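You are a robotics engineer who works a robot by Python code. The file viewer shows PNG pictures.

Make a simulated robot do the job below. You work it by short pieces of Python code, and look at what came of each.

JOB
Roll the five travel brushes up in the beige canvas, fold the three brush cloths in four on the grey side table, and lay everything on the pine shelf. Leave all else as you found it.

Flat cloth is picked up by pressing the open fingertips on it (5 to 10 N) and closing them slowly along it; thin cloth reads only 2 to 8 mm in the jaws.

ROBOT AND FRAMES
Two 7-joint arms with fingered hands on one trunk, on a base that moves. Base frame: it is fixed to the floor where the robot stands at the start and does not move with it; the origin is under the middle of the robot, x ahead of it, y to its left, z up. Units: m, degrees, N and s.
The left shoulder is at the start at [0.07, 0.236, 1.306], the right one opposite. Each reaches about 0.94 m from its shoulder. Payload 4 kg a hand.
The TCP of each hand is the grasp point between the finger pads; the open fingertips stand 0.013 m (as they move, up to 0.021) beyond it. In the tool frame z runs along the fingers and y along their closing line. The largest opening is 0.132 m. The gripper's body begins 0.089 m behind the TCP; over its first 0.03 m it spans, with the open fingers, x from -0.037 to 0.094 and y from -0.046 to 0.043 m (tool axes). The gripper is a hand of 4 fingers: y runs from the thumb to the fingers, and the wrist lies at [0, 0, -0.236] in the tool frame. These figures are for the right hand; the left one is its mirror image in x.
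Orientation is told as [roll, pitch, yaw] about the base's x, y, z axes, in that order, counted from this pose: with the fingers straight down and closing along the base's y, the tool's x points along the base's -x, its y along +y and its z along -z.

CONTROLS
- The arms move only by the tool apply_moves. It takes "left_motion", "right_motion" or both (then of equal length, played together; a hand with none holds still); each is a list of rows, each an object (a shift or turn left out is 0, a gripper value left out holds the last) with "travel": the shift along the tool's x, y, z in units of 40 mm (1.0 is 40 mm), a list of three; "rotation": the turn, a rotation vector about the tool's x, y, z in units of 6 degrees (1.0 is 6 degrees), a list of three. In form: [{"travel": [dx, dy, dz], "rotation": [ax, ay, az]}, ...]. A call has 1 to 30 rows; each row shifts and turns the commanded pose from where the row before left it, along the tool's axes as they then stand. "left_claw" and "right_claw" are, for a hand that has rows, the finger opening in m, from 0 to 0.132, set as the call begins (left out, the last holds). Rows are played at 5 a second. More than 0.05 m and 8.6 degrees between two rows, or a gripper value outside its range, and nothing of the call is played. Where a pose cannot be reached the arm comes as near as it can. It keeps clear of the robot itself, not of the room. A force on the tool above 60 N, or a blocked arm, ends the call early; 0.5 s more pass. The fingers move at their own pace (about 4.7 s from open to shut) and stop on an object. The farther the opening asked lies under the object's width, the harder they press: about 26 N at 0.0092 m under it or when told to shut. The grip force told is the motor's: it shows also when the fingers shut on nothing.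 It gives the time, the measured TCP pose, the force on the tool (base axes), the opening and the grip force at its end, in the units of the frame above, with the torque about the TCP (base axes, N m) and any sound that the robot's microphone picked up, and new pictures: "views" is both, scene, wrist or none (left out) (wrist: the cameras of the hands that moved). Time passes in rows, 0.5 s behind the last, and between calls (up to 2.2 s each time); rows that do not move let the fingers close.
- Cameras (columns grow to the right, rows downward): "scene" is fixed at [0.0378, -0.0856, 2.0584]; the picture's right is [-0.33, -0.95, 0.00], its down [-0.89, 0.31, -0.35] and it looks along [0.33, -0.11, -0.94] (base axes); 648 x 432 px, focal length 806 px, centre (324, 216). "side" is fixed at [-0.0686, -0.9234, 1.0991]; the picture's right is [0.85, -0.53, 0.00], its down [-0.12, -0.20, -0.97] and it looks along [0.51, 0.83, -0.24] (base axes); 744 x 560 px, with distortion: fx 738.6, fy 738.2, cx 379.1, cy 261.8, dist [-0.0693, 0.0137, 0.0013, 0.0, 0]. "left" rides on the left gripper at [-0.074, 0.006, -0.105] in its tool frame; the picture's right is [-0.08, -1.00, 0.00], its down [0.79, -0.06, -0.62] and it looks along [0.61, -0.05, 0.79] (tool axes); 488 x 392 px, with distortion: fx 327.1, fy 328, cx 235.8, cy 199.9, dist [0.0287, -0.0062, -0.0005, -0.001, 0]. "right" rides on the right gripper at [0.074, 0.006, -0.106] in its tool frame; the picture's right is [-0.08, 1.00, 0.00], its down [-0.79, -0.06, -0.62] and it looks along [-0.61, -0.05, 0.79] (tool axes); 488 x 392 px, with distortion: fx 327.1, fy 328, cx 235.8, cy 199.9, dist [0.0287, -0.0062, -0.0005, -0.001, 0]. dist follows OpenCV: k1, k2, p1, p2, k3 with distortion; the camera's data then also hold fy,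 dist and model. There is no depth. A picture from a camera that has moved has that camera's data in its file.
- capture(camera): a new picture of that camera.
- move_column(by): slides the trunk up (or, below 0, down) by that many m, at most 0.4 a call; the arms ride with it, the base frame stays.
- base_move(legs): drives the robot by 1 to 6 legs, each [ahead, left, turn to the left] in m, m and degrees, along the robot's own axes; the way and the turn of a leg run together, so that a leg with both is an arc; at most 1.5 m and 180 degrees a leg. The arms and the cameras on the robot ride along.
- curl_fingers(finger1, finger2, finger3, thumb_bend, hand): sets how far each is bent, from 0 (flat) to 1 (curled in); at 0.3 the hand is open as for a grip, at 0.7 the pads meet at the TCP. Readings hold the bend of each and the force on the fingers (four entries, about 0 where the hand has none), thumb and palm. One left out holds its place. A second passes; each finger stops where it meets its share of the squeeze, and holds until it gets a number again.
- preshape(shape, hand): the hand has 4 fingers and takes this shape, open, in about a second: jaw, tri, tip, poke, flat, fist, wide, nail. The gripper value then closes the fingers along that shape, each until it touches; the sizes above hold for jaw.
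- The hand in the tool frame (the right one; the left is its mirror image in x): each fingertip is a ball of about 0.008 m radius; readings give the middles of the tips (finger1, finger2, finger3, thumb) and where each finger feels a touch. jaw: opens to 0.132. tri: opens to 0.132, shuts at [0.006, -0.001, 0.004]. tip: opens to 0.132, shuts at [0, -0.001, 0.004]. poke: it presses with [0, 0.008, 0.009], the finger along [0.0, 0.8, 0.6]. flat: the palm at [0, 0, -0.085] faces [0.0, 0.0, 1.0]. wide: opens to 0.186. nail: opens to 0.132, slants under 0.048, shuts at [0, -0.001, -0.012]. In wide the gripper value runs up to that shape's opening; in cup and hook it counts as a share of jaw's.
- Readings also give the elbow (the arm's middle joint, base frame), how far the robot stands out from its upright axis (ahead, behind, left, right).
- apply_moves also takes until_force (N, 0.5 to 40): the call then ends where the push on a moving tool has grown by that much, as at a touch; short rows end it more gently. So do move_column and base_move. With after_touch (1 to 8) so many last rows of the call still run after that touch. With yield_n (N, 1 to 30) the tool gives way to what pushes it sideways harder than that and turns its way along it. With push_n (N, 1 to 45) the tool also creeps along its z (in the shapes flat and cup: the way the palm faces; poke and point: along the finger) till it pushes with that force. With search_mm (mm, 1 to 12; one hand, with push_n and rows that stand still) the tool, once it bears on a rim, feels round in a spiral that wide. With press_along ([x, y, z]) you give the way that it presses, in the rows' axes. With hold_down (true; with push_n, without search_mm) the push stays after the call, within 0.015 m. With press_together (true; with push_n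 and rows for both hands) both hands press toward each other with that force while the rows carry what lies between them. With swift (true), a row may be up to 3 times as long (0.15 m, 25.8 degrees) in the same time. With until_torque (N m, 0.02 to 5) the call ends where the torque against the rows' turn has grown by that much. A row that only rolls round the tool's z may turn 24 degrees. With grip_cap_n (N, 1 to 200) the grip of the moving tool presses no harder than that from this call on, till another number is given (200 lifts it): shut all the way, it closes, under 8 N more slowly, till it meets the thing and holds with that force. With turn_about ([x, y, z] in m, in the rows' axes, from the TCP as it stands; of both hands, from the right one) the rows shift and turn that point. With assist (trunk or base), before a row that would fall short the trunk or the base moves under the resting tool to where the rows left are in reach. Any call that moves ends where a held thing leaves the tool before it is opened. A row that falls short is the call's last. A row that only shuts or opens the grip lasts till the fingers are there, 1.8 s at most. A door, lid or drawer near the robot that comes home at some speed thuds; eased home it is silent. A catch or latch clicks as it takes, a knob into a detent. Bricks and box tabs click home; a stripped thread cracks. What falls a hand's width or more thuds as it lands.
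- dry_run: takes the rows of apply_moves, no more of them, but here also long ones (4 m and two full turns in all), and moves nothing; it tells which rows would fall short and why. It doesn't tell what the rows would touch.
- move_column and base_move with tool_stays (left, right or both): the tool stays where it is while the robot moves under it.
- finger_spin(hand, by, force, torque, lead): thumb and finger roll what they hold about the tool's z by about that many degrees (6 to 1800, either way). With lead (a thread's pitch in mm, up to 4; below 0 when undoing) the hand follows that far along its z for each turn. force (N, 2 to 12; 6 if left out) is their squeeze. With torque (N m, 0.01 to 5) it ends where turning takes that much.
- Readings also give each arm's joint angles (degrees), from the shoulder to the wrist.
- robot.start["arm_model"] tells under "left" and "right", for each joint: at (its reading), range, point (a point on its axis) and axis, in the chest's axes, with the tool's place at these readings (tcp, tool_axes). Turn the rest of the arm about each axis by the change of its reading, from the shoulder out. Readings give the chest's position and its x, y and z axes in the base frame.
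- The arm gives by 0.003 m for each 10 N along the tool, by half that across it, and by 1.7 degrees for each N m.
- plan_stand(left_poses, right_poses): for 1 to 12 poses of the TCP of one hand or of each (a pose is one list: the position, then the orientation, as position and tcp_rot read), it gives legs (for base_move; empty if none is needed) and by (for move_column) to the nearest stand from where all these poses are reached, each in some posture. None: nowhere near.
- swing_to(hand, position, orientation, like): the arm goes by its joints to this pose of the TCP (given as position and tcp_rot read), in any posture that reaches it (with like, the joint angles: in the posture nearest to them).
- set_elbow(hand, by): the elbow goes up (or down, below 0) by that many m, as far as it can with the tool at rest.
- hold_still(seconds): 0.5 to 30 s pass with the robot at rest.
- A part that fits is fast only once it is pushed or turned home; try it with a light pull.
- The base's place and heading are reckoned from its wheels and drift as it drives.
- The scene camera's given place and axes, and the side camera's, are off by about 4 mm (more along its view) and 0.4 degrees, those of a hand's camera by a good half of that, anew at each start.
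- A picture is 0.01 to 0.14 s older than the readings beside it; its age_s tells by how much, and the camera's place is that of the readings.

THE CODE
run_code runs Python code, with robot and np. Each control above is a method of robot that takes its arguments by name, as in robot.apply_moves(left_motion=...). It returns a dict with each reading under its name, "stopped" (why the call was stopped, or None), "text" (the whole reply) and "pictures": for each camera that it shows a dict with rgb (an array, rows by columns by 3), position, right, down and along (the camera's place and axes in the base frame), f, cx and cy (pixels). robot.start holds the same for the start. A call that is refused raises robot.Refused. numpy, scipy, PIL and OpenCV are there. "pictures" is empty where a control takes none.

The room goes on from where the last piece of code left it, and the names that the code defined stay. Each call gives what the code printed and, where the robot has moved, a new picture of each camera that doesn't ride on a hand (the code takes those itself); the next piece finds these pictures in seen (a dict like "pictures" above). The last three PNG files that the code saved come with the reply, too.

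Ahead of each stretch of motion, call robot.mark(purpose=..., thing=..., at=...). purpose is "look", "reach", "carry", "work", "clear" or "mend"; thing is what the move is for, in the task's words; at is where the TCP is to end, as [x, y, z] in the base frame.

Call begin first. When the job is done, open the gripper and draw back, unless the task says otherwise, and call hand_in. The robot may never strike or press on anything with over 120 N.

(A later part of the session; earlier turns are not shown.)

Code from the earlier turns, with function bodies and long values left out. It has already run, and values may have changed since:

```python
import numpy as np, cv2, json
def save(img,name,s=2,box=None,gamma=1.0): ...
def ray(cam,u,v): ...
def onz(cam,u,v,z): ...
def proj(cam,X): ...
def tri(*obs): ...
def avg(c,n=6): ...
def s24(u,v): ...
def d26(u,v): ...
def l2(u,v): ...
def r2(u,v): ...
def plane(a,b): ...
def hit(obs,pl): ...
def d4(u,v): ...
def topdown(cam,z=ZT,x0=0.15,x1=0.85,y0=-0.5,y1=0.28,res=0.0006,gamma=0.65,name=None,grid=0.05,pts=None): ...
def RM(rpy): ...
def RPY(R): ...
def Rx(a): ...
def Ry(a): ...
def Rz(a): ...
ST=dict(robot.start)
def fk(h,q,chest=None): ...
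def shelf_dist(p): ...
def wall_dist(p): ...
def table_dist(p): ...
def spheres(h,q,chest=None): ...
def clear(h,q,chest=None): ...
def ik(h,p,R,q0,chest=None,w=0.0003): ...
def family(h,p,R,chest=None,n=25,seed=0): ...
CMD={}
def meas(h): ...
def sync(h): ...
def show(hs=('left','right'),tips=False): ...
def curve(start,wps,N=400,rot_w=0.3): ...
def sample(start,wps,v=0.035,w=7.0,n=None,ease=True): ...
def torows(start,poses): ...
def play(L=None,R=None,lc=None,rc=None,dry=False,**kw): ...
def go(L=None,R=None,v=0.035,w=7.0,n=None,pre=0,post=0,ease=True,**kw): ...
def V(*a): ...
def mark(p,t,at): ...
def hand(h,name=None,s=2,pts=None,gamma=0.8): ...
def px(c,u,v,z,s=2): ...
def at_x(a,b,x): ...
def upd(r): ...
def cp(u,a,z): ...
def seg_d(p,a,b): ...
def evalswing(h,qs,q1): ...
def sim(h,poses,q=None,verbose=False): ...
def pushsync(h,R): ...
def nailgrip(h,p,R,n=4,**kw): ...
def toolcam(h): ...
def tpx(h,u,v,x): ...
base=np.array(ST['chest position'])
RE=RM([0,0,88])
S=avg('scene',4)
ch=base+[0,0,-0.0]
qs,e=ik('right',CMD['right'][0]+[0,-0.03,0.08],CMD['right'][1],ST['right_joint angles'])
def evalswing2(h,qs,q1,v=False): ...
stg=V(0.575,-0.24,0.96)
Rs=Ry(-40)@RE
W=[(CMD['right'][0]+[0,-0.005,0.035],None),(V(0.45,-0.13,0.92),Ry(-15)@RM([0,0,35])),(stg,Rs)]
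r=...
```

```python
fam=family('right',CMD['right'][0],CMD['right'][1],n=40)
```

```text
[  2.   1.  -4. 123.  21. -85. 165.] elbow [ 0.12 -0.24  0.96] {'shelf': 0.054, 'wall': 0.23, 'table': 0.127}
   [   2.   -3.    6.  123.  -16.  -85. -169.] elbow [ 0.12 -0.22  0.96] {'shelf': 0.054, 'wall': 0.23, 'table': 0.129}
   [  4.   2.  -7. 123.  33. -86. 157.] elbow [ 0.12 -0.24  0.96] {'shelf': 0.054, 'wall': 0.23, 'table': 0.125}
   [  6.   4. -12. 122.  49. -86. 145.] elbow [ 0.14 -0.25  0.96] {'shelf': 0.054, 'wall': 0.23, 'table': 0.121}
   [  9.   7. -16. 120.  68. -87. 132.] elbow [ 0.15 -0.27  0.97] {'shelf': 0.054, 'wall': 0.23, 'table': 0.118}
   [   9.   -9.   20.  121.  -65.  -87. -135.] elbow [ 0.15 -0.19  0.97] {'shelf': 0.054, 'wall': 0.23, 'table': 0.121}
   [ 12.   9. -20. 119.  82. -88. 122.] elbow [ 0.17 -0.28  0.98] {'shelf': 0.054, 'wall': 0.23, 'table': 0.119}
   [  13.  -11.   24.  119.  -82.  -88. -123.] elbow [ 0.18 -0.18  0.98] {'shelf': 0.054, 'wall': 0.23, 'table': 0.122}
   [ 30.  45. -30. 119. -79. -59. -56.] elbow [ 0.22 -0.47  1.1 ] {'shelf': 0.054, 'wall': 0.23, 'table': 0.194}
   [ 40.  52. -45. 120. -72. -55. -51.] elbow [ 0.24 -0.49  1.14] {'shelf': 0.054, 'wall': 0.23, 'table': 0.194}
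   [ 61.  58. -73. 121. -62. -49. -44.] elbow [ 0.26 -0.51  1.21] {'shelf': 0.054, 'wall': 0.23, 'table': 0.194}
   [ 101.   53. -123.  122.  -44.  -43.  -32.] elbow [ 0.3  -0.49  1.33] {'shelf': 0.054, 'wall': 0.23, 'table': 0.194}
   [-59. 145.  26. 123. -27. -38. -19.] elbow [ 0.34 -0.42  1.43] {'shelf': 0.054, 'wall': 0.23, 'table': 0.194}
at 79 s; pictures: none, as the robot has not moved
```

```python
stg2=V(0.585,-0.24,0.915);Rs2=Ry(-42)@RE
r=go(R=[(stg2,Rs2)],n=3);show(['right'])
fam=family('right',stg2,Rs2,n=40);print(ST['right_elbow'])
```

```text
t 79.9 stopped None chest z 1.3045
right [0.5849, -0.2393, 0.9151] [-42.0, -1.0, 88.5] F [-0.2, -0.1, -0.2] open 0.09 grip 0.1 ff [0.0, 0.0, 0.0, 0.1, 0.1, 0.0] q [92.0, 52.5, -122.4, 118.1, -33.9, -48.2, -41.1] cmd-meas [ 0.1 -0.7 -0.1] {'shelf': 0.081, 'wall': 0.226, 'table': 0.149}
   [ -1.  -7.   2. 118.  14. -75. 162.] elbow [ 0.1  -0.19  0.96] {'shelf': 0.083, 'wall': 0.223, 'table': 0.135}
   [  -0.    7.    2.  118.  -24.  -74. -152.] elbow [ 0.1  -0.28  0.96] {'shelf': 0.083, 'wall': 0.223, 'table': 0.133}
   [  0. -10.   2. 118.  23. -74. 151.] elbow [ 0.1  -0.17  0.96] {'shelf': 0.083, 'wall': 0.223, 'table': 0.137}
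   [   1.   10.    1.  117.  -32.  -73. -141.] elbow [ 0.1  -0.3   0.96] {'shelf': 0.083, 'wall': 0.223, 'table': 0.134}
   [  3. -18.   5. 117.  38. -72. 129.] elbow [ 0.12 -0.13  0.98] {'shelf': 0.083, 'wall': 0.223, 'table': 0.144}
   [   4.   21.   -4.  117.  -45.  -70. -118.] elbow [ 0.12 -0.36  0.98] {'shelf': 0.083, 'wall': 0.223, 'table': 0.139}
   [ 15.  40. -23. 116. -51. -63. -89.] elbow [ 0.17 -0.45  1.05] {'shelf': 0.083, 'wall': 0.223, 'table': 0.147}
   [ 23.  48. -35. 116. -50. -60. -79.] elbow [ 0.19 -0.48  1.09] {'shelf': 0.083, 'wall': 0.223, 'table': 0.147}
   [ 31.  53. -46. 116. -48. -57. -72.] elbow [ 0.21 -0.5   1.12] {'shelf': 0.083, 'wall': 0.223, 'table': 0.147}
   [ 44.  57. -63. 117. -45. -55. -64.] elbow [ 0.23 -0.51  1.16] {'shelf': 0.083, 'wall': 0.223, 'table': 0.147}
   [ 61.  59. -84. 117. -42. -52. -57.] elbow [ 0.25 -0.51  1.21] {'shelf': 0.081, 'wall': 0.223, 'table': 0.147}
   [ 100.   48. -133.  118.  -29.  -46.  -37.] elbow [ 0.32 -0.48  1.33] {'shelf': 0.078, 'wall': 0.223, 'table': 0.147}
[0.303, -0.495, 1.296]
at 80 s; pictures: scene, side
```

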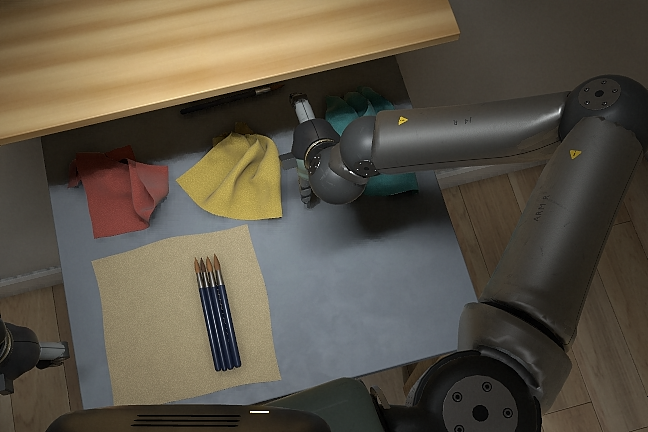

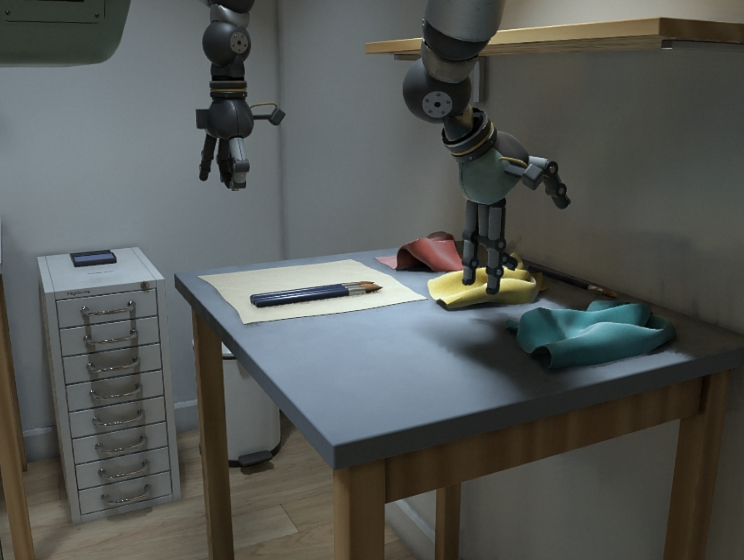

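```python
r=upd(robot.set_elbow(hand='right',by=-0.328));show(['right']);print(ST['right_elbow'])
r=upd(robot.move_column(by=-0.05,tool_stays='both'));show();print(ST['right_elbow'])
hv=V(0.700,-0.222,0.838)
W=[(V(0.635,-0.24,0.885),Ry(-28)@RE),(V(0.675,-0.237,0.858),Ry(-13)@RE),(hv,RE)]
for h in ['left','right']: CMD[h]=(meas(h)[0],CMD[h][1])
sim('right',sample(CMD['right'],W),verbose=True);r=go(R=W,dry=True)
```

```text
t 83.0 stopped None chest z 1.3053
right [0.5842, -0.238, 0.9143] [-41.7, -1.2, 88.8] F [0.1, -0.3, -0.2] open 0.09 grip 0.0 ff [0.1, 0.1, 0.0, 0.0, 0.1, 0.1] q [5.2, 24.1, -6.5, 116.9, -48.2, -69.6, -111.8] cmd-meas [ 0.8 -2.   0.7] {'shelf': 0.084, 'wall': 0.227, 'table': 0.145}
[0.13, -0.3739, 0.991]
t 84.9 stopped None chest z 1.2557
left [0.3586, 0.2397, 0.9206] [0.1, 0.0, -5.1] F [-0.2, 0.4, -0.4] open 0.0189 grip 0.1 ff [0.0, 0.1, 0.1, 0.1, 0.1, 0.0] q [110.3, 53.6, -119.3, 138.5, -72.9, -1.6, -103.5] cmd-meas [ 1.4  0.3 -0.6] {'shelf': 0.179, 'wall': 0.364, 'table': 0.183}
right [0.5854, -0.2385, 0.9146] [-41.9, -1.2, 88.8] F [-0.1, -0.4, -0.1] open 0.09 grip 0.1 ff [0.1, 0.0, 0.1, 0.0, 0.0, 0.0] q [12.7, -4.3, 18.6, 118.5, -83.3, -84.4, -113.3] cmd-meas [-0.4 -1.5  0.4] {'shelf': 0.084, 'wall': 0.226, 'table': 0.07}
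[0.1749, -0.219, 0.924]
[ 0.597 -0.239  0.908] [  16.   -6.   20.  114.  -82.  -87. -117.] 0.0 {'shelf': 0.069, 'wall': 0.208, 'table': 0.072}
[ 0.616 -0.24   0.897] [  21.   -9.   23.  106.  -80.  -94. -122.] 0.0 {'shelf': 0.039, 'wall': 0.18, 'table': 0.084}
[ 0.637 -0.24   0.884] [  27.   -9.   24.   96.  -77.  -98. -125.] 0.0 {'shelf': 0.012, 'wall': 0.148, 'table': 0.101}
[ 0.655 -0.239  0.872] [  33.   -7.   23.   85.  -74. -102. -126.] 0.0 {'shelf': 0.009, 'wall': 0.119, 'table': 0.119}
[ 0.671 -0.238  0.861] [  38.   -5.   20.   74.  -70. -103. -126.] 0.0 {'shelf': 0.012, 'wall': 0.092, 'table': 0.117}
[ 0.685 -0.234  0.85 ] [  44.   -2.   17.   61.  -65. -102. -127.] 0.0 {'shelf': 0.017, 'wall': 0.066, 'table': 0.109}
[ 0.695 -0.226  0.842] [  50.    1.   12.   48.  -58.  -99. -129.] 0.0 {'shelf': 0.023, 'wall': 0.046, 'table': 0.102}
[ 0.7   -0.222  0.838] [  53.    2.    9.   41.  -54.  -97. -131.] 0.0 {'shelf': 0.027, 'wall': 0.036, 'table': 0.098}
sim right end q [  53.    2.    9.   41.  -54.  -97. -131.] err 0.0 {'shelf': 0.009, 'wall': 0.036, 'table': 0.072}
every row is in reach
right fingertips at the last pose, as now bent (base frame): [[0.598, -0.242, 0.849], [0.647, -0.221, 0.832], [0.599, -0.196, 0.85], [0.754, -0.224, 0.835]]
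at 85 s; pictures: scene, side
```

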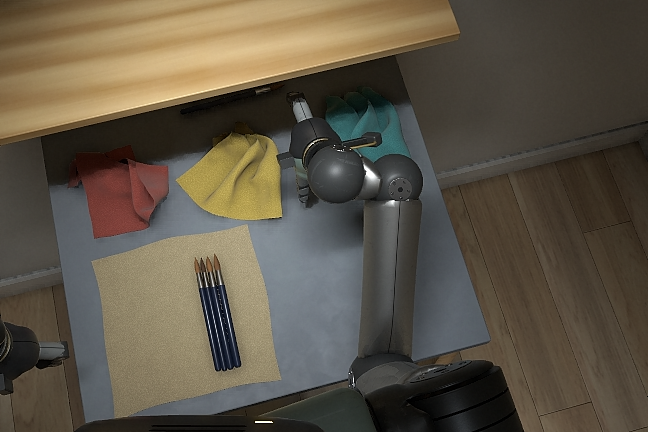

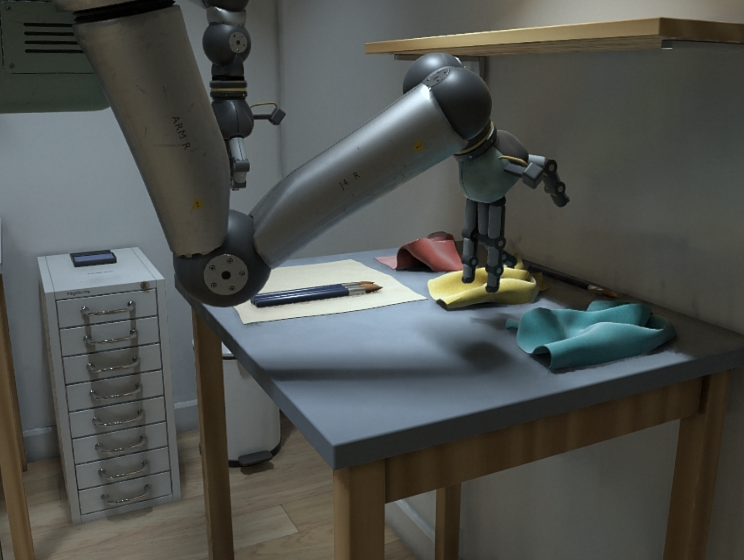

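```python
hv=V(0.698,-0.222,0.832)
W=[(V(0.62,-0.236,0.879),Ry(-33)@RE),(V(0.67,-0.234,0.846),Ry(-15)@RE),(hv,RE)]
sim('right',sample(CMD['right'],W))
r=go(R=W,v=0.02,w=5);show(['right'],tips=True)
cr=hand('right',pts=[[0.7435,-0.0641,0.807],[0.736,-0.2523,0.807],[0.738,-0.198,0.807],[0.78,-0.15,0.802]],gamma=0.6)
```

```text
sim right end q [  53.    2.    8.   40.  -55.  -96. -129.] err 0.0 {'shelf': 0.026, 'wall': 0.038, 'table': 0.069}
t 87.6 stopped None chest z 1.2551
right [0.6984, -0.2216, 0.8319] [0.1, 0.2, 88.3] F [0.0, -0.1, -0.1] open 0.09 grip 0.0 ff [0.0, 0.0, 0.0, 0.0, 0.0, 0.0] q [51.2, 0.7, 9.6, 44.9, -52.1, -99.1, -133.1] cmd-meas [-0.4 -0.4  0.1] {'shelf': 0.03, 'wall': 0.041, 'table': 0.095}
   tips [[0.0225, 0.102, -0.0117], [-0.0001, 0.0529, 0.006], [-0.0223, 0.1025, -0.0118], [0.0001, -0.0542, 0.0034]] bend [0.02, 0.43, 0.01, 0.43]
at 88 s; pictures: scene, side, right.png
```

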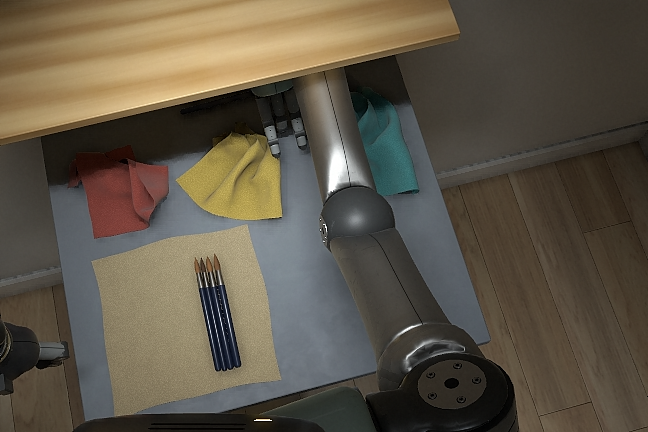

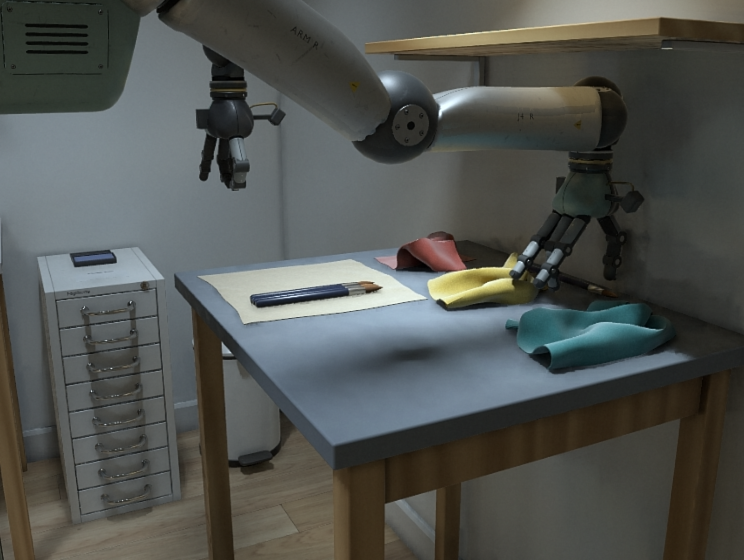

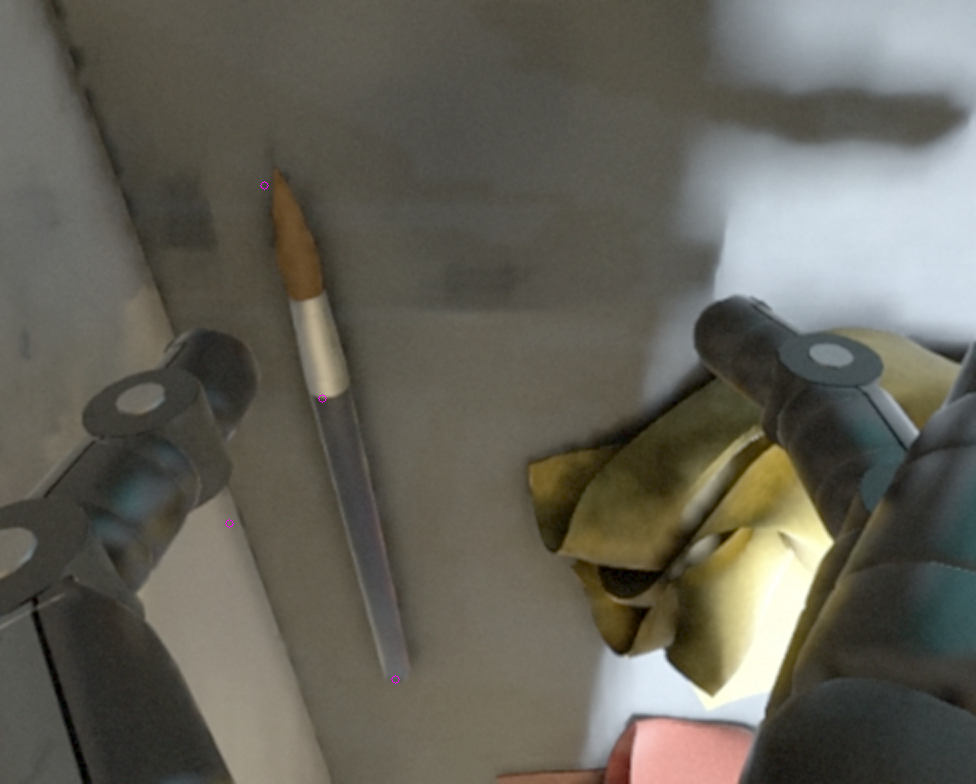

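```python
print('brush',px(cr,330,396,0.807),px(cr,397,675,0.807),px(cr,277,168,0.807))
print('edge',px(cr,150,280,0.802),px(cr,280,640,0.802))
print('yellow',px(cr,530,465,0.804),px(cr,610,447,0.804),px(cr,715,378,0.81),px(cr,548,550,0.804))
r=go(R=[(V(0.699,-0.212,0.8165),RE)],n=3);show(['right'])
mark('work','travel brush under the shelf',[0.683,-0.212,0.8165])
r=go(R=[(V(0.683,-0.212,0.8165),RE)],n=6,rc=0.053);show(['right'],tips=True)
cr=hand('right',gamma=0.6)
```

```text
brush [ 0.7358 -0.1985  0.807 ] [ 0.7421 -0.0669  0.807 ] [ 0.7324 -0.2553  0.807 ]
edge [ 0.7703 -0.232   0.802 ] [ 0.7823 -0.0867  0.802 ]
yellow [ 0.6867 -0.1662  0.804 ] [ 0.6644 -0.1706  0.804 ] [ 0.6409 -0.196   0.81  ] [ 0.683  -0.1289  0.804 ]
t 88.6 stopped None chest z 1.2551
right [0.6996, -0.2114, 0.816] [0.0, 0.2, 88.2] F [0.0, -0.1, -0.1] open 0.09 grip 0.0 ff [0.0, 0.0, 0.0, 0.0, 0.0, 0.1] q [51.2, 1.1, 5.9, 42.5, -50.1, -95.3, -132.9] cmd-meas [-0.6 -0.6  0.5] {'shelf': 0.043, 'wall': 0.041, 'table': 0.079}
t 90.2 stopped None chest z 1.2551
right [0.6827, -0.212, 0.8165] [0.0, 0.1, 88.2] F [-0.1, 0.1, -0.1] open 0.0531 grip 0.1 ff [0.0, 0.0, 0.0, 0.0, 0.0, 0.0] q [47.4, -0.7, 10.4, 49.3, -54.4, -100.1, -130.9] cmd-meas [0.3 0.  0. ] {'shelf': 0.045, 'wall': 0.057, 'table': 0.08}
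   tips [[0.0227, 0.1002, -0.0096], [-0.0002, 0.0331, -0.0081], [-0.0223, 0.1025, -0.0118], [-0.0002, -0.0367, -0.0073]] bend [0.02, 0.57, 0.01, 0.42]
at 90 s; pictures: scene, side, right.png
```

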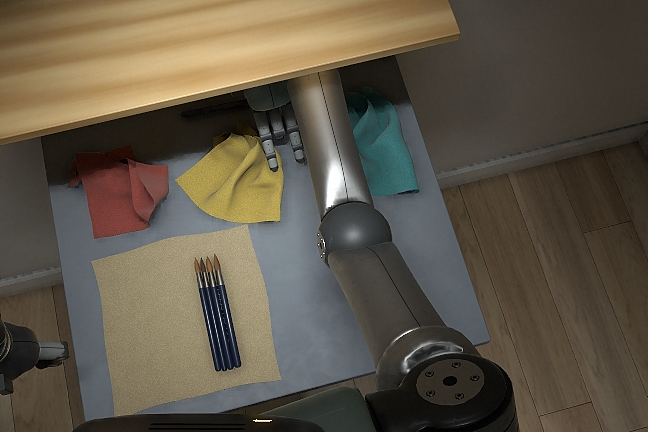

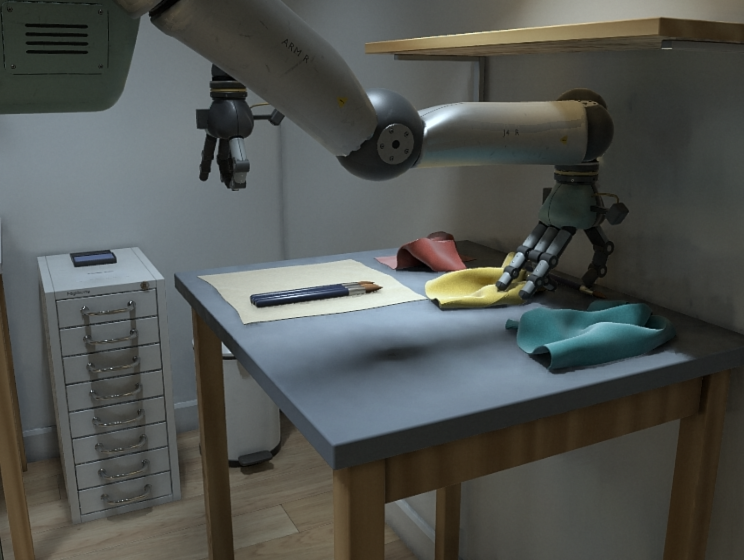

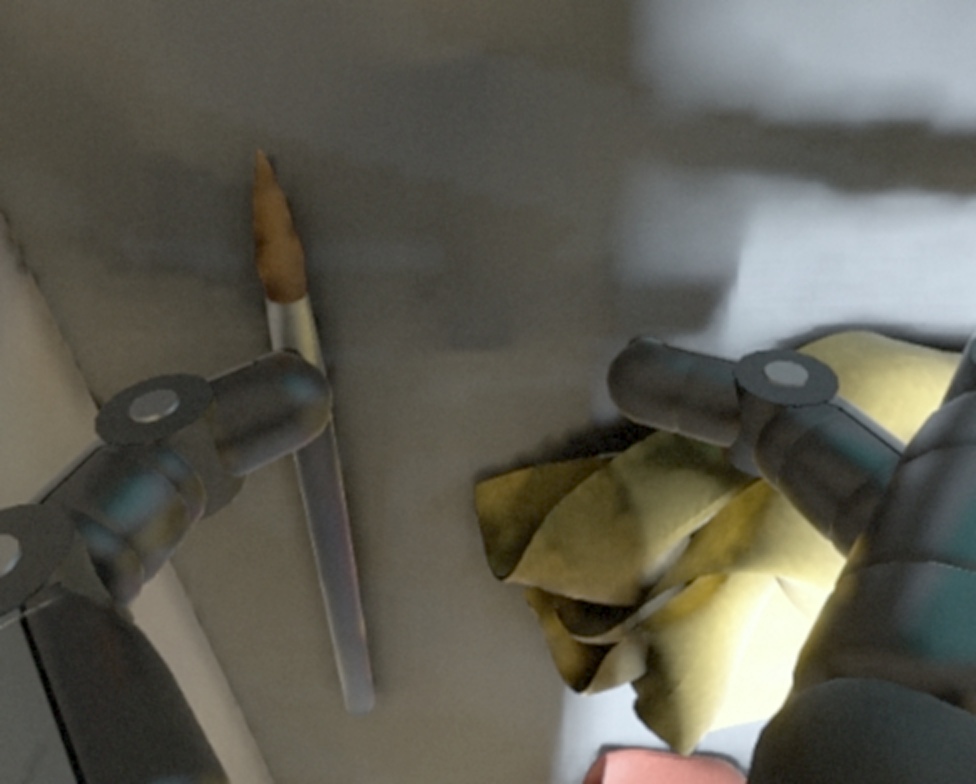

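```python
print('brush',px(cr,288,302,0.807),px(cr,316,450,0.807),px(cr,360,708,0.807),px(cr,261,150,0.807))
print('edge',px(cr,0,215,0.802),px(cr,270,780,0.802))
print('yellow',px(cr,477,482,0.804),px(cr,612,457,0.804),px(cr,655,433,0.81),px(cr,655,433,0.82),px(cr,800,348,0.82),px(cr,860,332,0.82))
```

```text
brush [ 0.7171 -0.2246  0.807 ] [ 0.7217 -0.1852  0.807 ] [ 0.7367 -0.0653  0.807 ] [ 0.7134 -0.2537  0.807 ]
edge [ 0.7675 -0.2456  0.802 ] [ 0.7888 -0.0023  0.802 ]
yellow [ 0.6852 -0.1675  0.804 ] [ 0.6513 -0.1725  0.804 ] [ 0.643  -0.1846  0.81  ] [ 0.6457 -0.1936  0.82  ] [ 0.6204 -0.2117  0.82  ] [ 0.6103 -0.2141  0.82  ]
at 90 s; pictures: none, as the robot has not moved
```

```python
mark('reach','travel brush under the shelf',[0.70,-0.193,0.799])
RE2=Rz(83)@RM([1,0,0])
r=go(R=[(V(0.700,-0.196,0.817),RE2),(V(0.7005,-0.194,0.804),RE2)],n=5);show(['right'])
RE3=Rz(80)@RM([1,0,0])
r=go(R=[(V(0.699,-0.193,0.7995),RE3)],n=6,rc=0.023,ease=False);show(['right'],tips=True)
cr=hand('right',gamma=0.6)
```

```text
t 91.5 stopped None chest z 1.2551
right [0.7009, -0.1938, 0.8042] [1.0, 0.1, 83.3] F [-0.2, -0.1, 0.4] open 0.0528 grip 0.1 ff [0.1, 0.0, 0.1, 0.0, 0.0, 0.0] q [52.2, 0.4, 2.7, 38.8, -45.5, -92.6, -129.8] cmd-meas [-0.4 -0.2 -0.2] {'shelf': 0.047, 'wall': 0.039, 'table': 0.067}
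t 93.3 stopped None chest z 1.2551
right [0.6987, -0.193, 0.8] [1.1, 0.2, 80.3] F [-0.6, 0.1, 2.8] open 0.0225 grip 0.0 ff [0.2, 0.0, 0.1, 0.1, 0.1, 0.0] q [51.5, 0.3, 2.5, 39.3, -44.3, -92.5, -127.8] cmd-meas [ 0.3  0.  -0.5] {'shelf': 0.051, 'wall': 0.041, 'table': 0.063}
   tips [[0.0227, 0.0962, -0.0065], [-0.0006, 0.0159, -0.0131], [-0.0238, 0.1001, -0.0087], [0.0, -0.0207, -0.0132]] bend [0.08, 0.71, 0.04, 0.52]
at 94 s; pictures: scene, side, right.png
```

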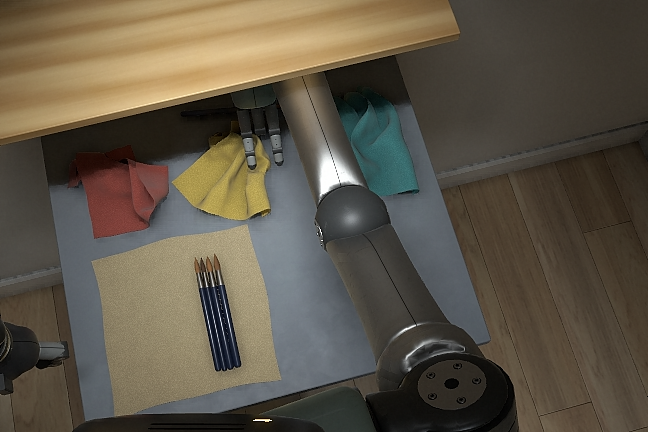

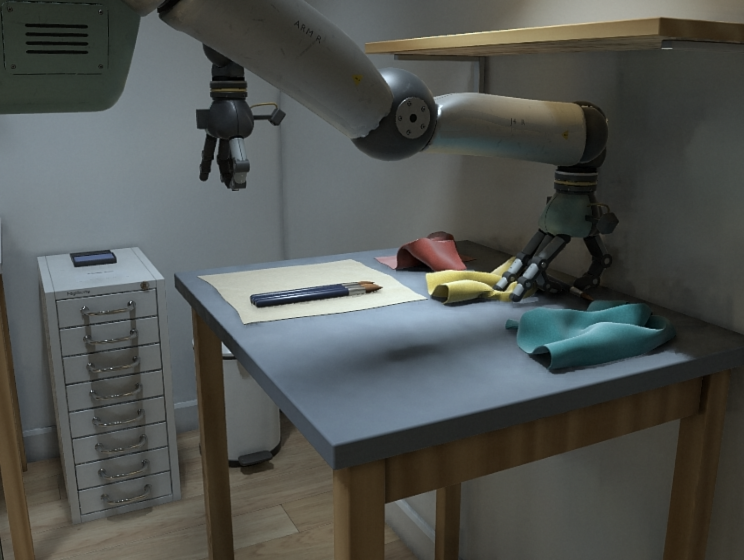

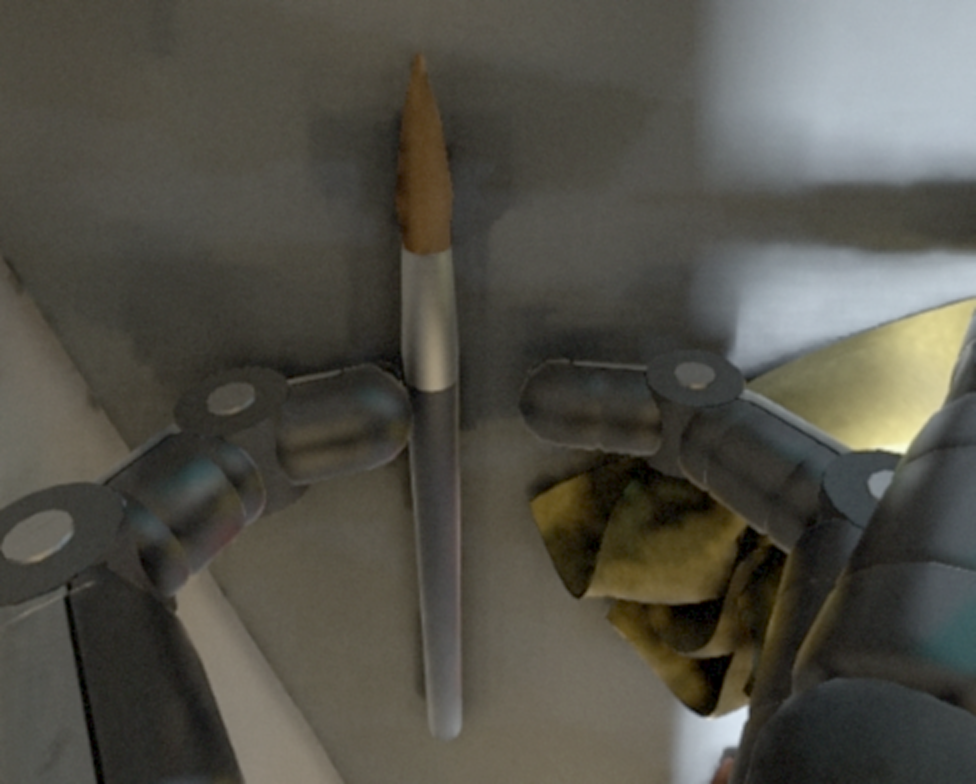

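```python
play(R=[CMD['right']]*6,rc=0,push_n=4,grip_cap_n=5);pushsync('right',RE3);show(['right'],tips=True);print(ST.get('right_touch'))
cr=hand('right',gamma=0.6,name='r1.png')
mark('carry','travel brush',[0.41,-0.045,0.815])
r=go(R=[(CMD['right'][0]+[0,0,0.024],None)],n=4);show(['right'],tips=True)
cr=hand('right',gamma=0.6)
```

```text
t 96.5 stopped None chest z 1.255
right [0.6979, -0.1927, 0.8022] [1.6, 0.3, 80.3] F [-2.3, 0.3, 5.1] open 0.0036 grip 5.1 ff [2.7, 4.3, 0.0, 0.1, 3.9, 0.1] q [52.1, 0.2, 2.8, 38.6, -44.2, -92.9, -128.0] cmd-meas [0. 0. 0.] {'shelf': 0.048, 'wall': 0.04, 'table': 0.066}
   tips [[0.0233, 0.0893, -0.002], [-0.0002, 0.0073, -0.0108], [-0.0227, 0.0945, -0.0063], [0.0001, -0.0132, -0.0132]] bend [0.16, 0.74, 0.08, 0.89]
[[0.0227, 0.0892, 0.0039], [0.0015, 0.0026, -0.0055], None, [-0.0011, -0.0059, -0.0071]]
t 97.7 stopped None chest z 1.255
right [0.6988, -0.1927, 0.8241] [1.1, 0.0, 80.3] F [0.2, 0.1, -0.2] open 0.0036 grip 4.8 ff [0.0, 4.3, 0.0, 0.0, 4.1, 0.0] q [51.7, -1.0, 6.5, 42.7, -47.4, -97.5, -126.4] cmd-meas [-0.9  0.   2.1] {'shelf': 0.038, 'wall': 0.041, 'table': 0.087}
   tips [[0.0228, 0.0831, 0.0006], [-0.0002, 0.0073, -0.0108], [-0.0235, 0.0918, -0.0031], [0.0003, -0.0128, -0.0116]] bend [0.21, 0.74, 0.12, 0.89]
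at 98 s; pictures: scene, side, r1.png, right.png
```

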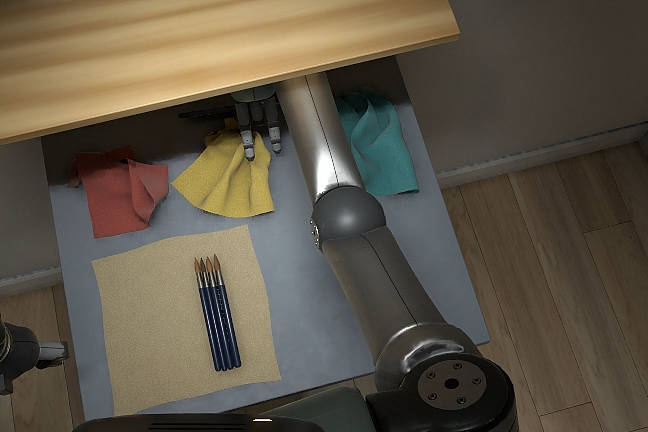

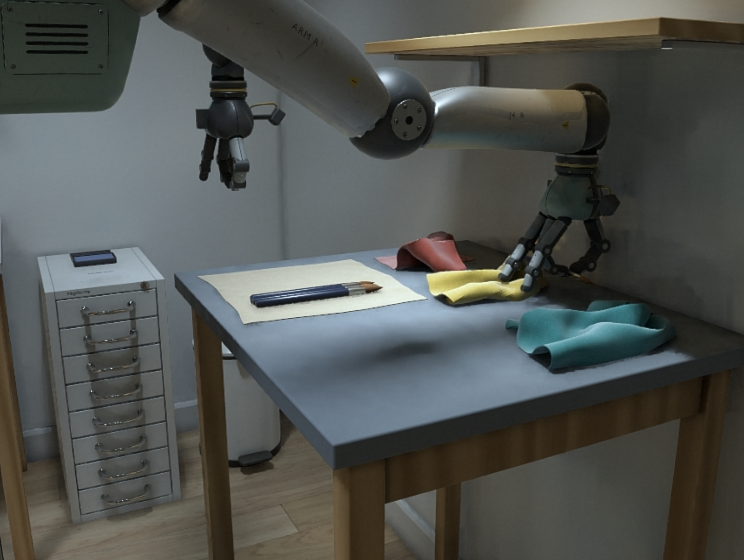

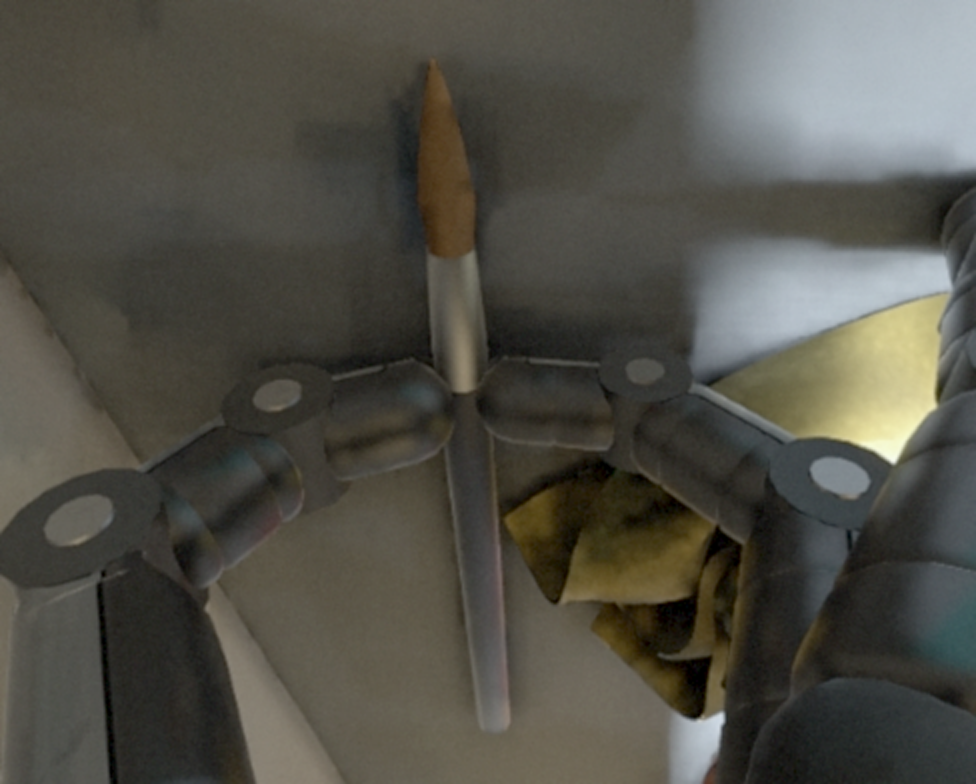

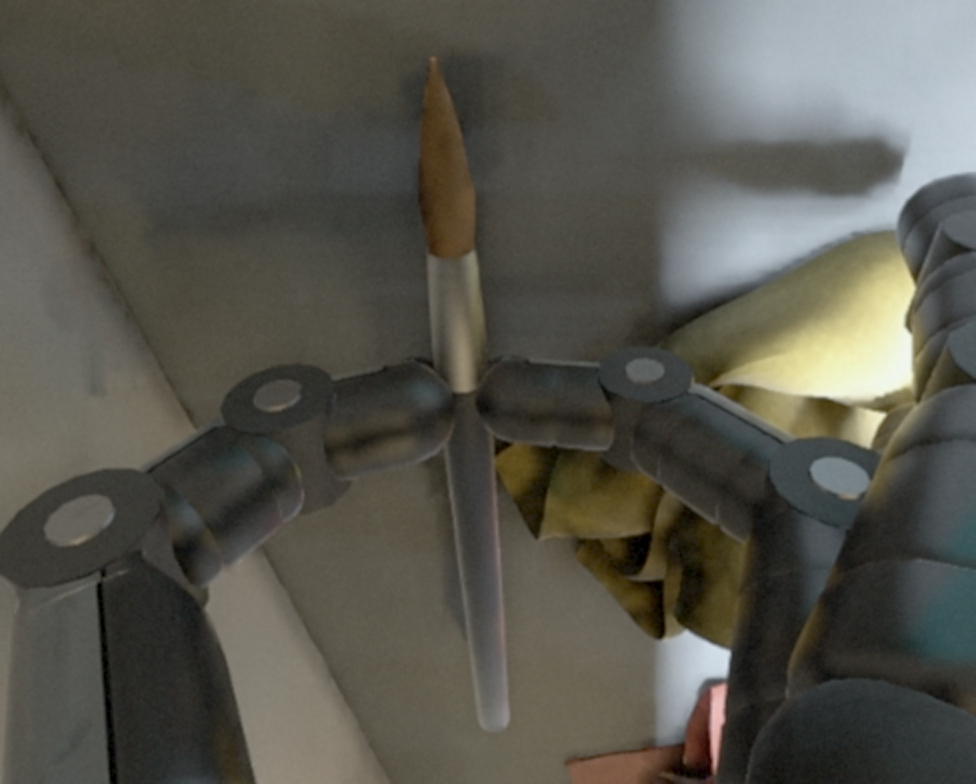

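```python
CMD['right']=(meas('right')[0],RE3)
def RR(p,s,y): return Ry(-p)@Rx(s)@RM([0,0,y])
W=[(V(0.693,-0.222,0.845),RR(4,10,83)),(V(0.66,-0.234,0.865),RR(18,14,87)),(V(0.62,-0.236,0.889),RR(32,12,88)),(V(0.575,-0.236,0.915),RR(42,8,88))]
ps=sample(CMD['right'],W,v=0.02,w=5)
q=np.array(ST['right_joint angles'])
for p,R in ps:
    q,e=ik('right',p,R,q)
    print(p.round(3),q.round(0),round(e,3),clear('right',q),'butt',(p+R@V(-0.13,0,-0.006)).round(3),'outer',(p+R@V(0.023,0.085,0.001)-[0,0,0.008]).round(3),(p+R@V(-0.023,0.092,-0.003)-[0,0,0.008]).round(3))
play(R=ps,dry=True);
```

```text
[ 0.699 -0.2    0.828] [  51.   -0.    9.   43.  -49.  -97. -127.] 0.0 {'shelf': 0.036, 'wall': 0.039, 'table': 0.088} butt [ 0.72  -0.072  0.839] outer [ 0.611 -0.208  0.819] [ 0.612 -0.162  0.825]
[ 0.697 -0.211  0.836] [  50.   -1.   16.   48.  -53.  -99. -129.] 0.0 {'shelf': 0.03, 'wall': 0.043, 'table': 0.095} butt [ 0.715 -0.084  0.855] outer [ 0.609 -0.222  0.823] [ 0.609 -0.176  0.832]
[ 0.694 -0.221  0.844] [  49.   -2.   24.   52.  -57. -101. -132.] 0.0 {'shelf': 0.024, 'wall': 0.049, 'table': 0.102} butt [ 0.708 -0.095  0.872] outer [ 0.607 -0.233  0.827] [ 0.605 -0.188  0.839]
[ 0.688 -0.226  0.851] [  46.   -5.   30.   59.  -62. -103. -134.] 0.0 {'shelf': 0.02, 'wall': 0.061, 'table': 0.108} butt [ 0.697 -0.101  0.882] outer [ 0.602 -0.24   0.827] [ 0.598 -0.195  0.84 ]
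[ 0.678 -0.231  0.856] [  43.   -8.   36.   67.  -66. -104. -136.] 0.0 {'shelf': 0.019, 'wall': 0.078, 'table': 0.111} butt [ 0.681 -0.105  0.891] outer [ 0.594 -0.246  0.826] [ 0.588 -0.201  0.839]
[ 0.666 -0.233  0.862] [  41.  -12.   41.   75.  -70. -105. -141.] 0.0 {'shelf': 0.018, 'wall': 0.097, 'table': 0.115} butt [ 0.664 -0.108  0.898] outer [ 0.584 -0.25   0.825] [ 0.576 -0.206  0.838]
[ 0.654 -0.235  0.868] [  39.  -16.   46.   83.  -73. -105. -144.] 0.0 {'shelf': 0.017, 'wall': 0.116, 'table': 0.119} butt [ 0.648 -0.11   0.905] outer [ 0.575 -0.252  0.826] [ 0.566 -0.208  0.838]
[ 0.642 -0.235  0.876] [  37.  -20.   48.   90.  -76. -103. -146.] 0.0 {'shelf': 0.016, 'wall': 0.137, 'table': 0.123} butt [ 0.633 -0.11   0.91 ] outer [ 0.566 -0.254  0.827] [ 0.556 -0.21   0.838]
[ 0.628 -0.236  0.884] [  26.  -21.   37.  103.  -46.  -97. -170.] 0.004 {'shelf': 0.024, 'wall': 0.158, 'table': 0.106} butt [ 0.616 -0.11   0.916] outer [ 0.556 -0.255  0.829] [ 0.545 -0.211  0.839]
[ 0.613 -0.236  0.893] [  20.  -21.   32.  109.  -44.  -92. -170.] 0.067 {'shelf': 0.042, 'wall': 0.179, 'table': 0.093} butt [ 0.599 -0.11   0.922] outer [ 0.544 -0.255  0.833] [ 0.533 -0.211  0.841]
[ 0.596 -0.236  0.903] [  14.  -21.   29.  116.  -42.  -89. -170.] 0.088 {'shelf': 0.065, 'wall': 0.202, 'table': 0.088} butt [ 0.583 -0.109  0.928] outer [ 0.531 -0.255  0.839] [ 0.52  -0.211  0.845]
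[ 0.582 -0.236  0.911] [  10.  -21.   26.  120.  -41.  -86. -170.] 0.095 {'shelf': 0.082, 'wall': 0.221, 'table': 0.091} butt [ 0.569 -0.108  0.933] outer [ 0.52  -0.256  0.844] [ 0.509 -0.21   0.849]
[ 0.575 -0.236  0.915] [   8.  -21.   25.  123.  -41.  -85. -170.] 0.096 {'shelf': 0.09, 'wall': 0.231, 'table': 0.095} butt [ 0.562 -0.108  0.936] outer [ 0.514 -0.256  0.847] [ 0.503 -0.21   0.851]
right hand would fall short: row 8, 9, 10, 11, 12, 13 (row 8: the arm would meet the robot's body; short by 0.014 m and 5.0 degrees; another posture of the arm reaches the last pose; with assist the robot looks for a place from which the rows are in reach)
right fingertips at the last pose, as now bent (base frame): [[0.515, -0.257, 0.856], [0.561, -0.238, 0.917], [0.503, -0.212, 0.859], [0.576, -0.239, 0.932]]
at 98 s; pictures: scene, side
```

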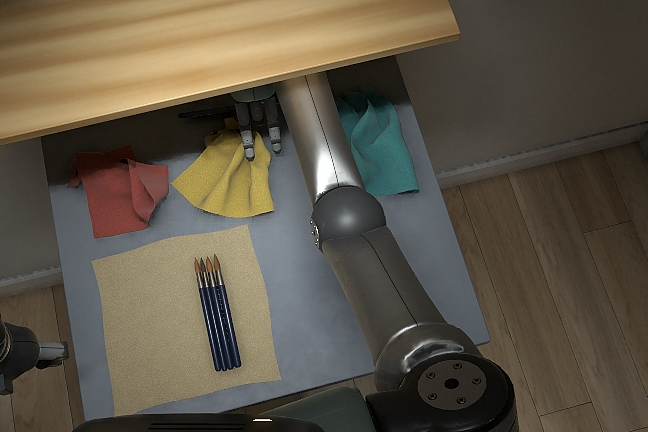

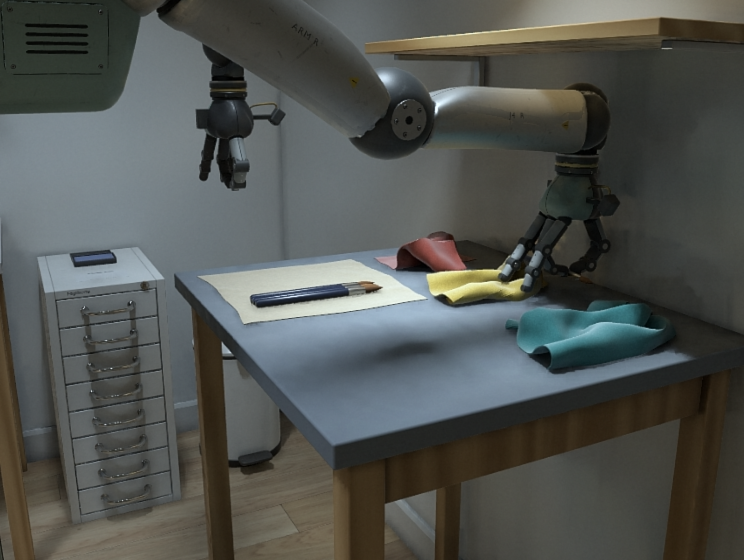

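```python
W=[(V(0.693,-0.222,0.842),RR(4,2,83)),(V(0.66,-0.233,0.859),RR(19,2,87)),(V(0.62,-0.234,0.884),RR(34,0,88)),(V(0.58,-0.234,0.912),RR(45,-2,88))]
ps=sample(CMD['right'],W,v=0.02,w=5)
sim('right',ps);r=play(R=ps,dry=True)
if 'every row' in r['text']:
    r=play(R=ps);show(['right']);print(ST['right_elbow'])
    for dz in [0,0.05,0.12]:
        print(dz);family('right',CMD['right'][0],CMD['right'][1],np.array(ST['chest position'])+[0,0,dz],n=25)
```

```text
sim right end q [   6.   17.   -1.  122.  -54.  -77. -113.] err 0.0 {'shelf': 0.018, 'wall': 0.04, 'table': 0.069}
every row is in reach
right fingertips at the last pose, as now bent (base frame): [[0.521, -0.256, 0.852], [0.566, -0.235, 0.914], [0.513, -0.209, 0.849], [0.58, -0.235, 0.929]]
t 101.1 stopped None chest z 1.2553
right [0.5793, -0.2351, 0.9121] [-45.1, -0.2, 87.3] F [-0.2, -0.3, -0.1] open 0.0033 grip 5.2 ff [0.1, 4.3, 0.0, 0.0, 3.8, 0.0] q [5.7, 16.7, -0.3, 123.0, -55.8, -76.8, -111.9] cmd-meas [ 0.7  1.1 -0.1] {'shelf': 0.1, 'wall': 0.237, 'table': 0.087}
[0.1339, -0.335, 0.927]
0
   [  1.   3. -11. 123.  35. -78. 158.] elbow [ 0.11 -0.25  0.91] {'shelf': 0.099, 'wall': 0.233, 'table': 0.09}
   [  2.   1. -11. 123.  44. -78. 148.] elbow [ 0.12 -0.23  0.91] {'shelf': 0.099, 'wall': 0.233, 'table': 0.088}
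   [  -0.    9.   -4.  124.  -10.  -79. -159.] elbow [ 0.1  -0.29  0.91] {'shelf': 0.099, 'wall': 0.233, 'table': 0.094}
   [   3.   14.   -0.  123.  -41.  -78. -128.] elbow [ 0.12 -0.31  0.92] {'shelf': 0.099, 'wall': 0.233, 'table': 0.089}
   [  7. -13.  -6. 121.  67. -73. 113.] elbow [ 0.14 -0.15  0.92] {'shelf': 0.099, 'wall': 0.233, 'table': 0.087}
   [ 10.  24.  -6. 121. -65. -74. -95.] elbow [ 0.16 -0.37  0.95] {'shelf': 0.099, 'wall': 0.233, 'table': 0.095}
   [ 20.  40. -23. 121. -68. -68. -72.] elbow [ 0.19 -0.45  1.01] {'shelf': 0.098, 'wall': 0.233, 'table': 0.14}
   [ 35.  51. -43. 121. -63. -62. -59.] elbow [ 0.22 -0.49  1.08] {'shelf': 0.091, 'wall': 0.233, 'table': 0.14}
   [ 58.  57. -73. 122. -56. -57. -47.] elbow [ 0.26 -0.51  1.15] {'shelf': 0.089, 'wall': 0.233, 'table': 0.14}
   [  94.   53. -118.  123.  -45.  -51.  -33.] elbow [ 0.3  -0.49  1.26] {'shelf': 0.089, 'wall': 0.233, 'table': 0.14}
   [-63. 145.  30. 123. -30. -46. -17.] elbow [ 0.34 -0.42  1.36] {'shelf': 0.091, 'wall': 0.233, 'table': 0.14}
0.05
   [ -3.  -8.  -2. 119.  23. -68. 155.] elbow [ 0.08 -0.18  0.96] {'shelf': 0.099, 'wall': 0.233, 'table': 0.14}
   [ -2. -17.   3. 118.  30. -67. 139.] elbow [ 0.09 -0.13  0.97] {'shelf': 0.099, 'wall': 0.233, 'table': 0.14}
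   [  -1.   22.  -12.  119.  -14.  -70. -140.] elbow [ 0.1  -0.36  0.98] {'shelf': 0.099, 'wall': 0.233, 'table': 0.14}
   [   3.   31.  -17.  119.  -23.  -68. -123.] elbow [ 0.12 -0.4   1.01] {'shelf': 0.099, 'wall': 0.233, 'table': 0.14}
   [   9.   40.  -25.  118.  -31.  -67. -105.] elbow [ 0.14 -0.45  1.04] {'shelf': 0.099, 'wall': 0.233, 'table': 0.14}
   [ 32.  54. -54. 118. -36. -62. -77.] elbow [ 0.2  -0.5   1.13] {'shelf': 0.099, 'wall': 0.233, 'table': 0.14}
   [ 41.  56. -64. 118. -36. -60. -71.] elbow [ 0.22 -0.51  1.15] {'shelf': 0.099, 'wall': 0.233, 'table': 0.14}
   [ 56.  58. -82. 118. -35. -58. -62.] elbow [ 0.25 -0.51  1.19] {'shelf': 0.098, 'wall': 0.233, 'table': 0.14}
   [  98.   46. -135.  119.  -28.  -52.  -35.] elbow [ 0.33 -0.47  1.32] {'shelf': 0.088, 'wall': 0.233, 'table': 0.14}
0.12
   [ -7.  -5.   1. 110.   9. -58. 170.] elbow [ 0.06 -0.2   1.03] {'shelf': 0.099, 'wall': 0.233, 'table': 0.14}
   [  -6.   11.  -10.  110.    5.  -59. -167.] elbow [ 0.06 -0.3   1.03] {'shelf': 0.099, 'wall': 0.233, 'table': 0.14}
   [  -5.   19.  -15.  110.    3.  -59. -156.] elbow [ 0.07 -0.34  1.04] {'shelf': 0.099, 'wall': 0.233, 'table': 0.14}
   [ -5. -21.  11. 110.  11. -56. 149.] elbow [ 0.07 -0.11  1.05] {'shelf': 0.099, 'wall': 0.233, 'table': 0.14}
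   [  -0.   30.  -24.  110.   -1.  -59. -139.] elbow [ 0.1  -0.4   1.07] {'shelf': 0.099, 'wall': 0.233, 'table': 0.14}
   [  17.   48.  -49.  110.   -7.  -58. -108.] elbow [ 0.16 -0.47  1.14] {'shelf': 0.099, 'wall': 0.233, 'table': 0.14}
   [ 30.  53. -65. 110.  -9. -58. -95.] elbow [ 0.2  -0.49  1.18] {'shelf': 0.099, 'wall': 0.233, 'table': 0.14}
   [  77.   50. -121.  110.  -12.  -55.  -59.] elbow [ 0.3  -0.48  1.3 ] {'shelf': 0.099, 'wall': 0.233, 'table': 0.14}
   [  93.   38. -144.  110.  -12.  -53.  -39.] elbow [ 0.35 -0.43  1.37] {'shelf': 0.089, 'wall': 0.233, 'table': 0.14}
at 101 s; pictures: scene, side
```

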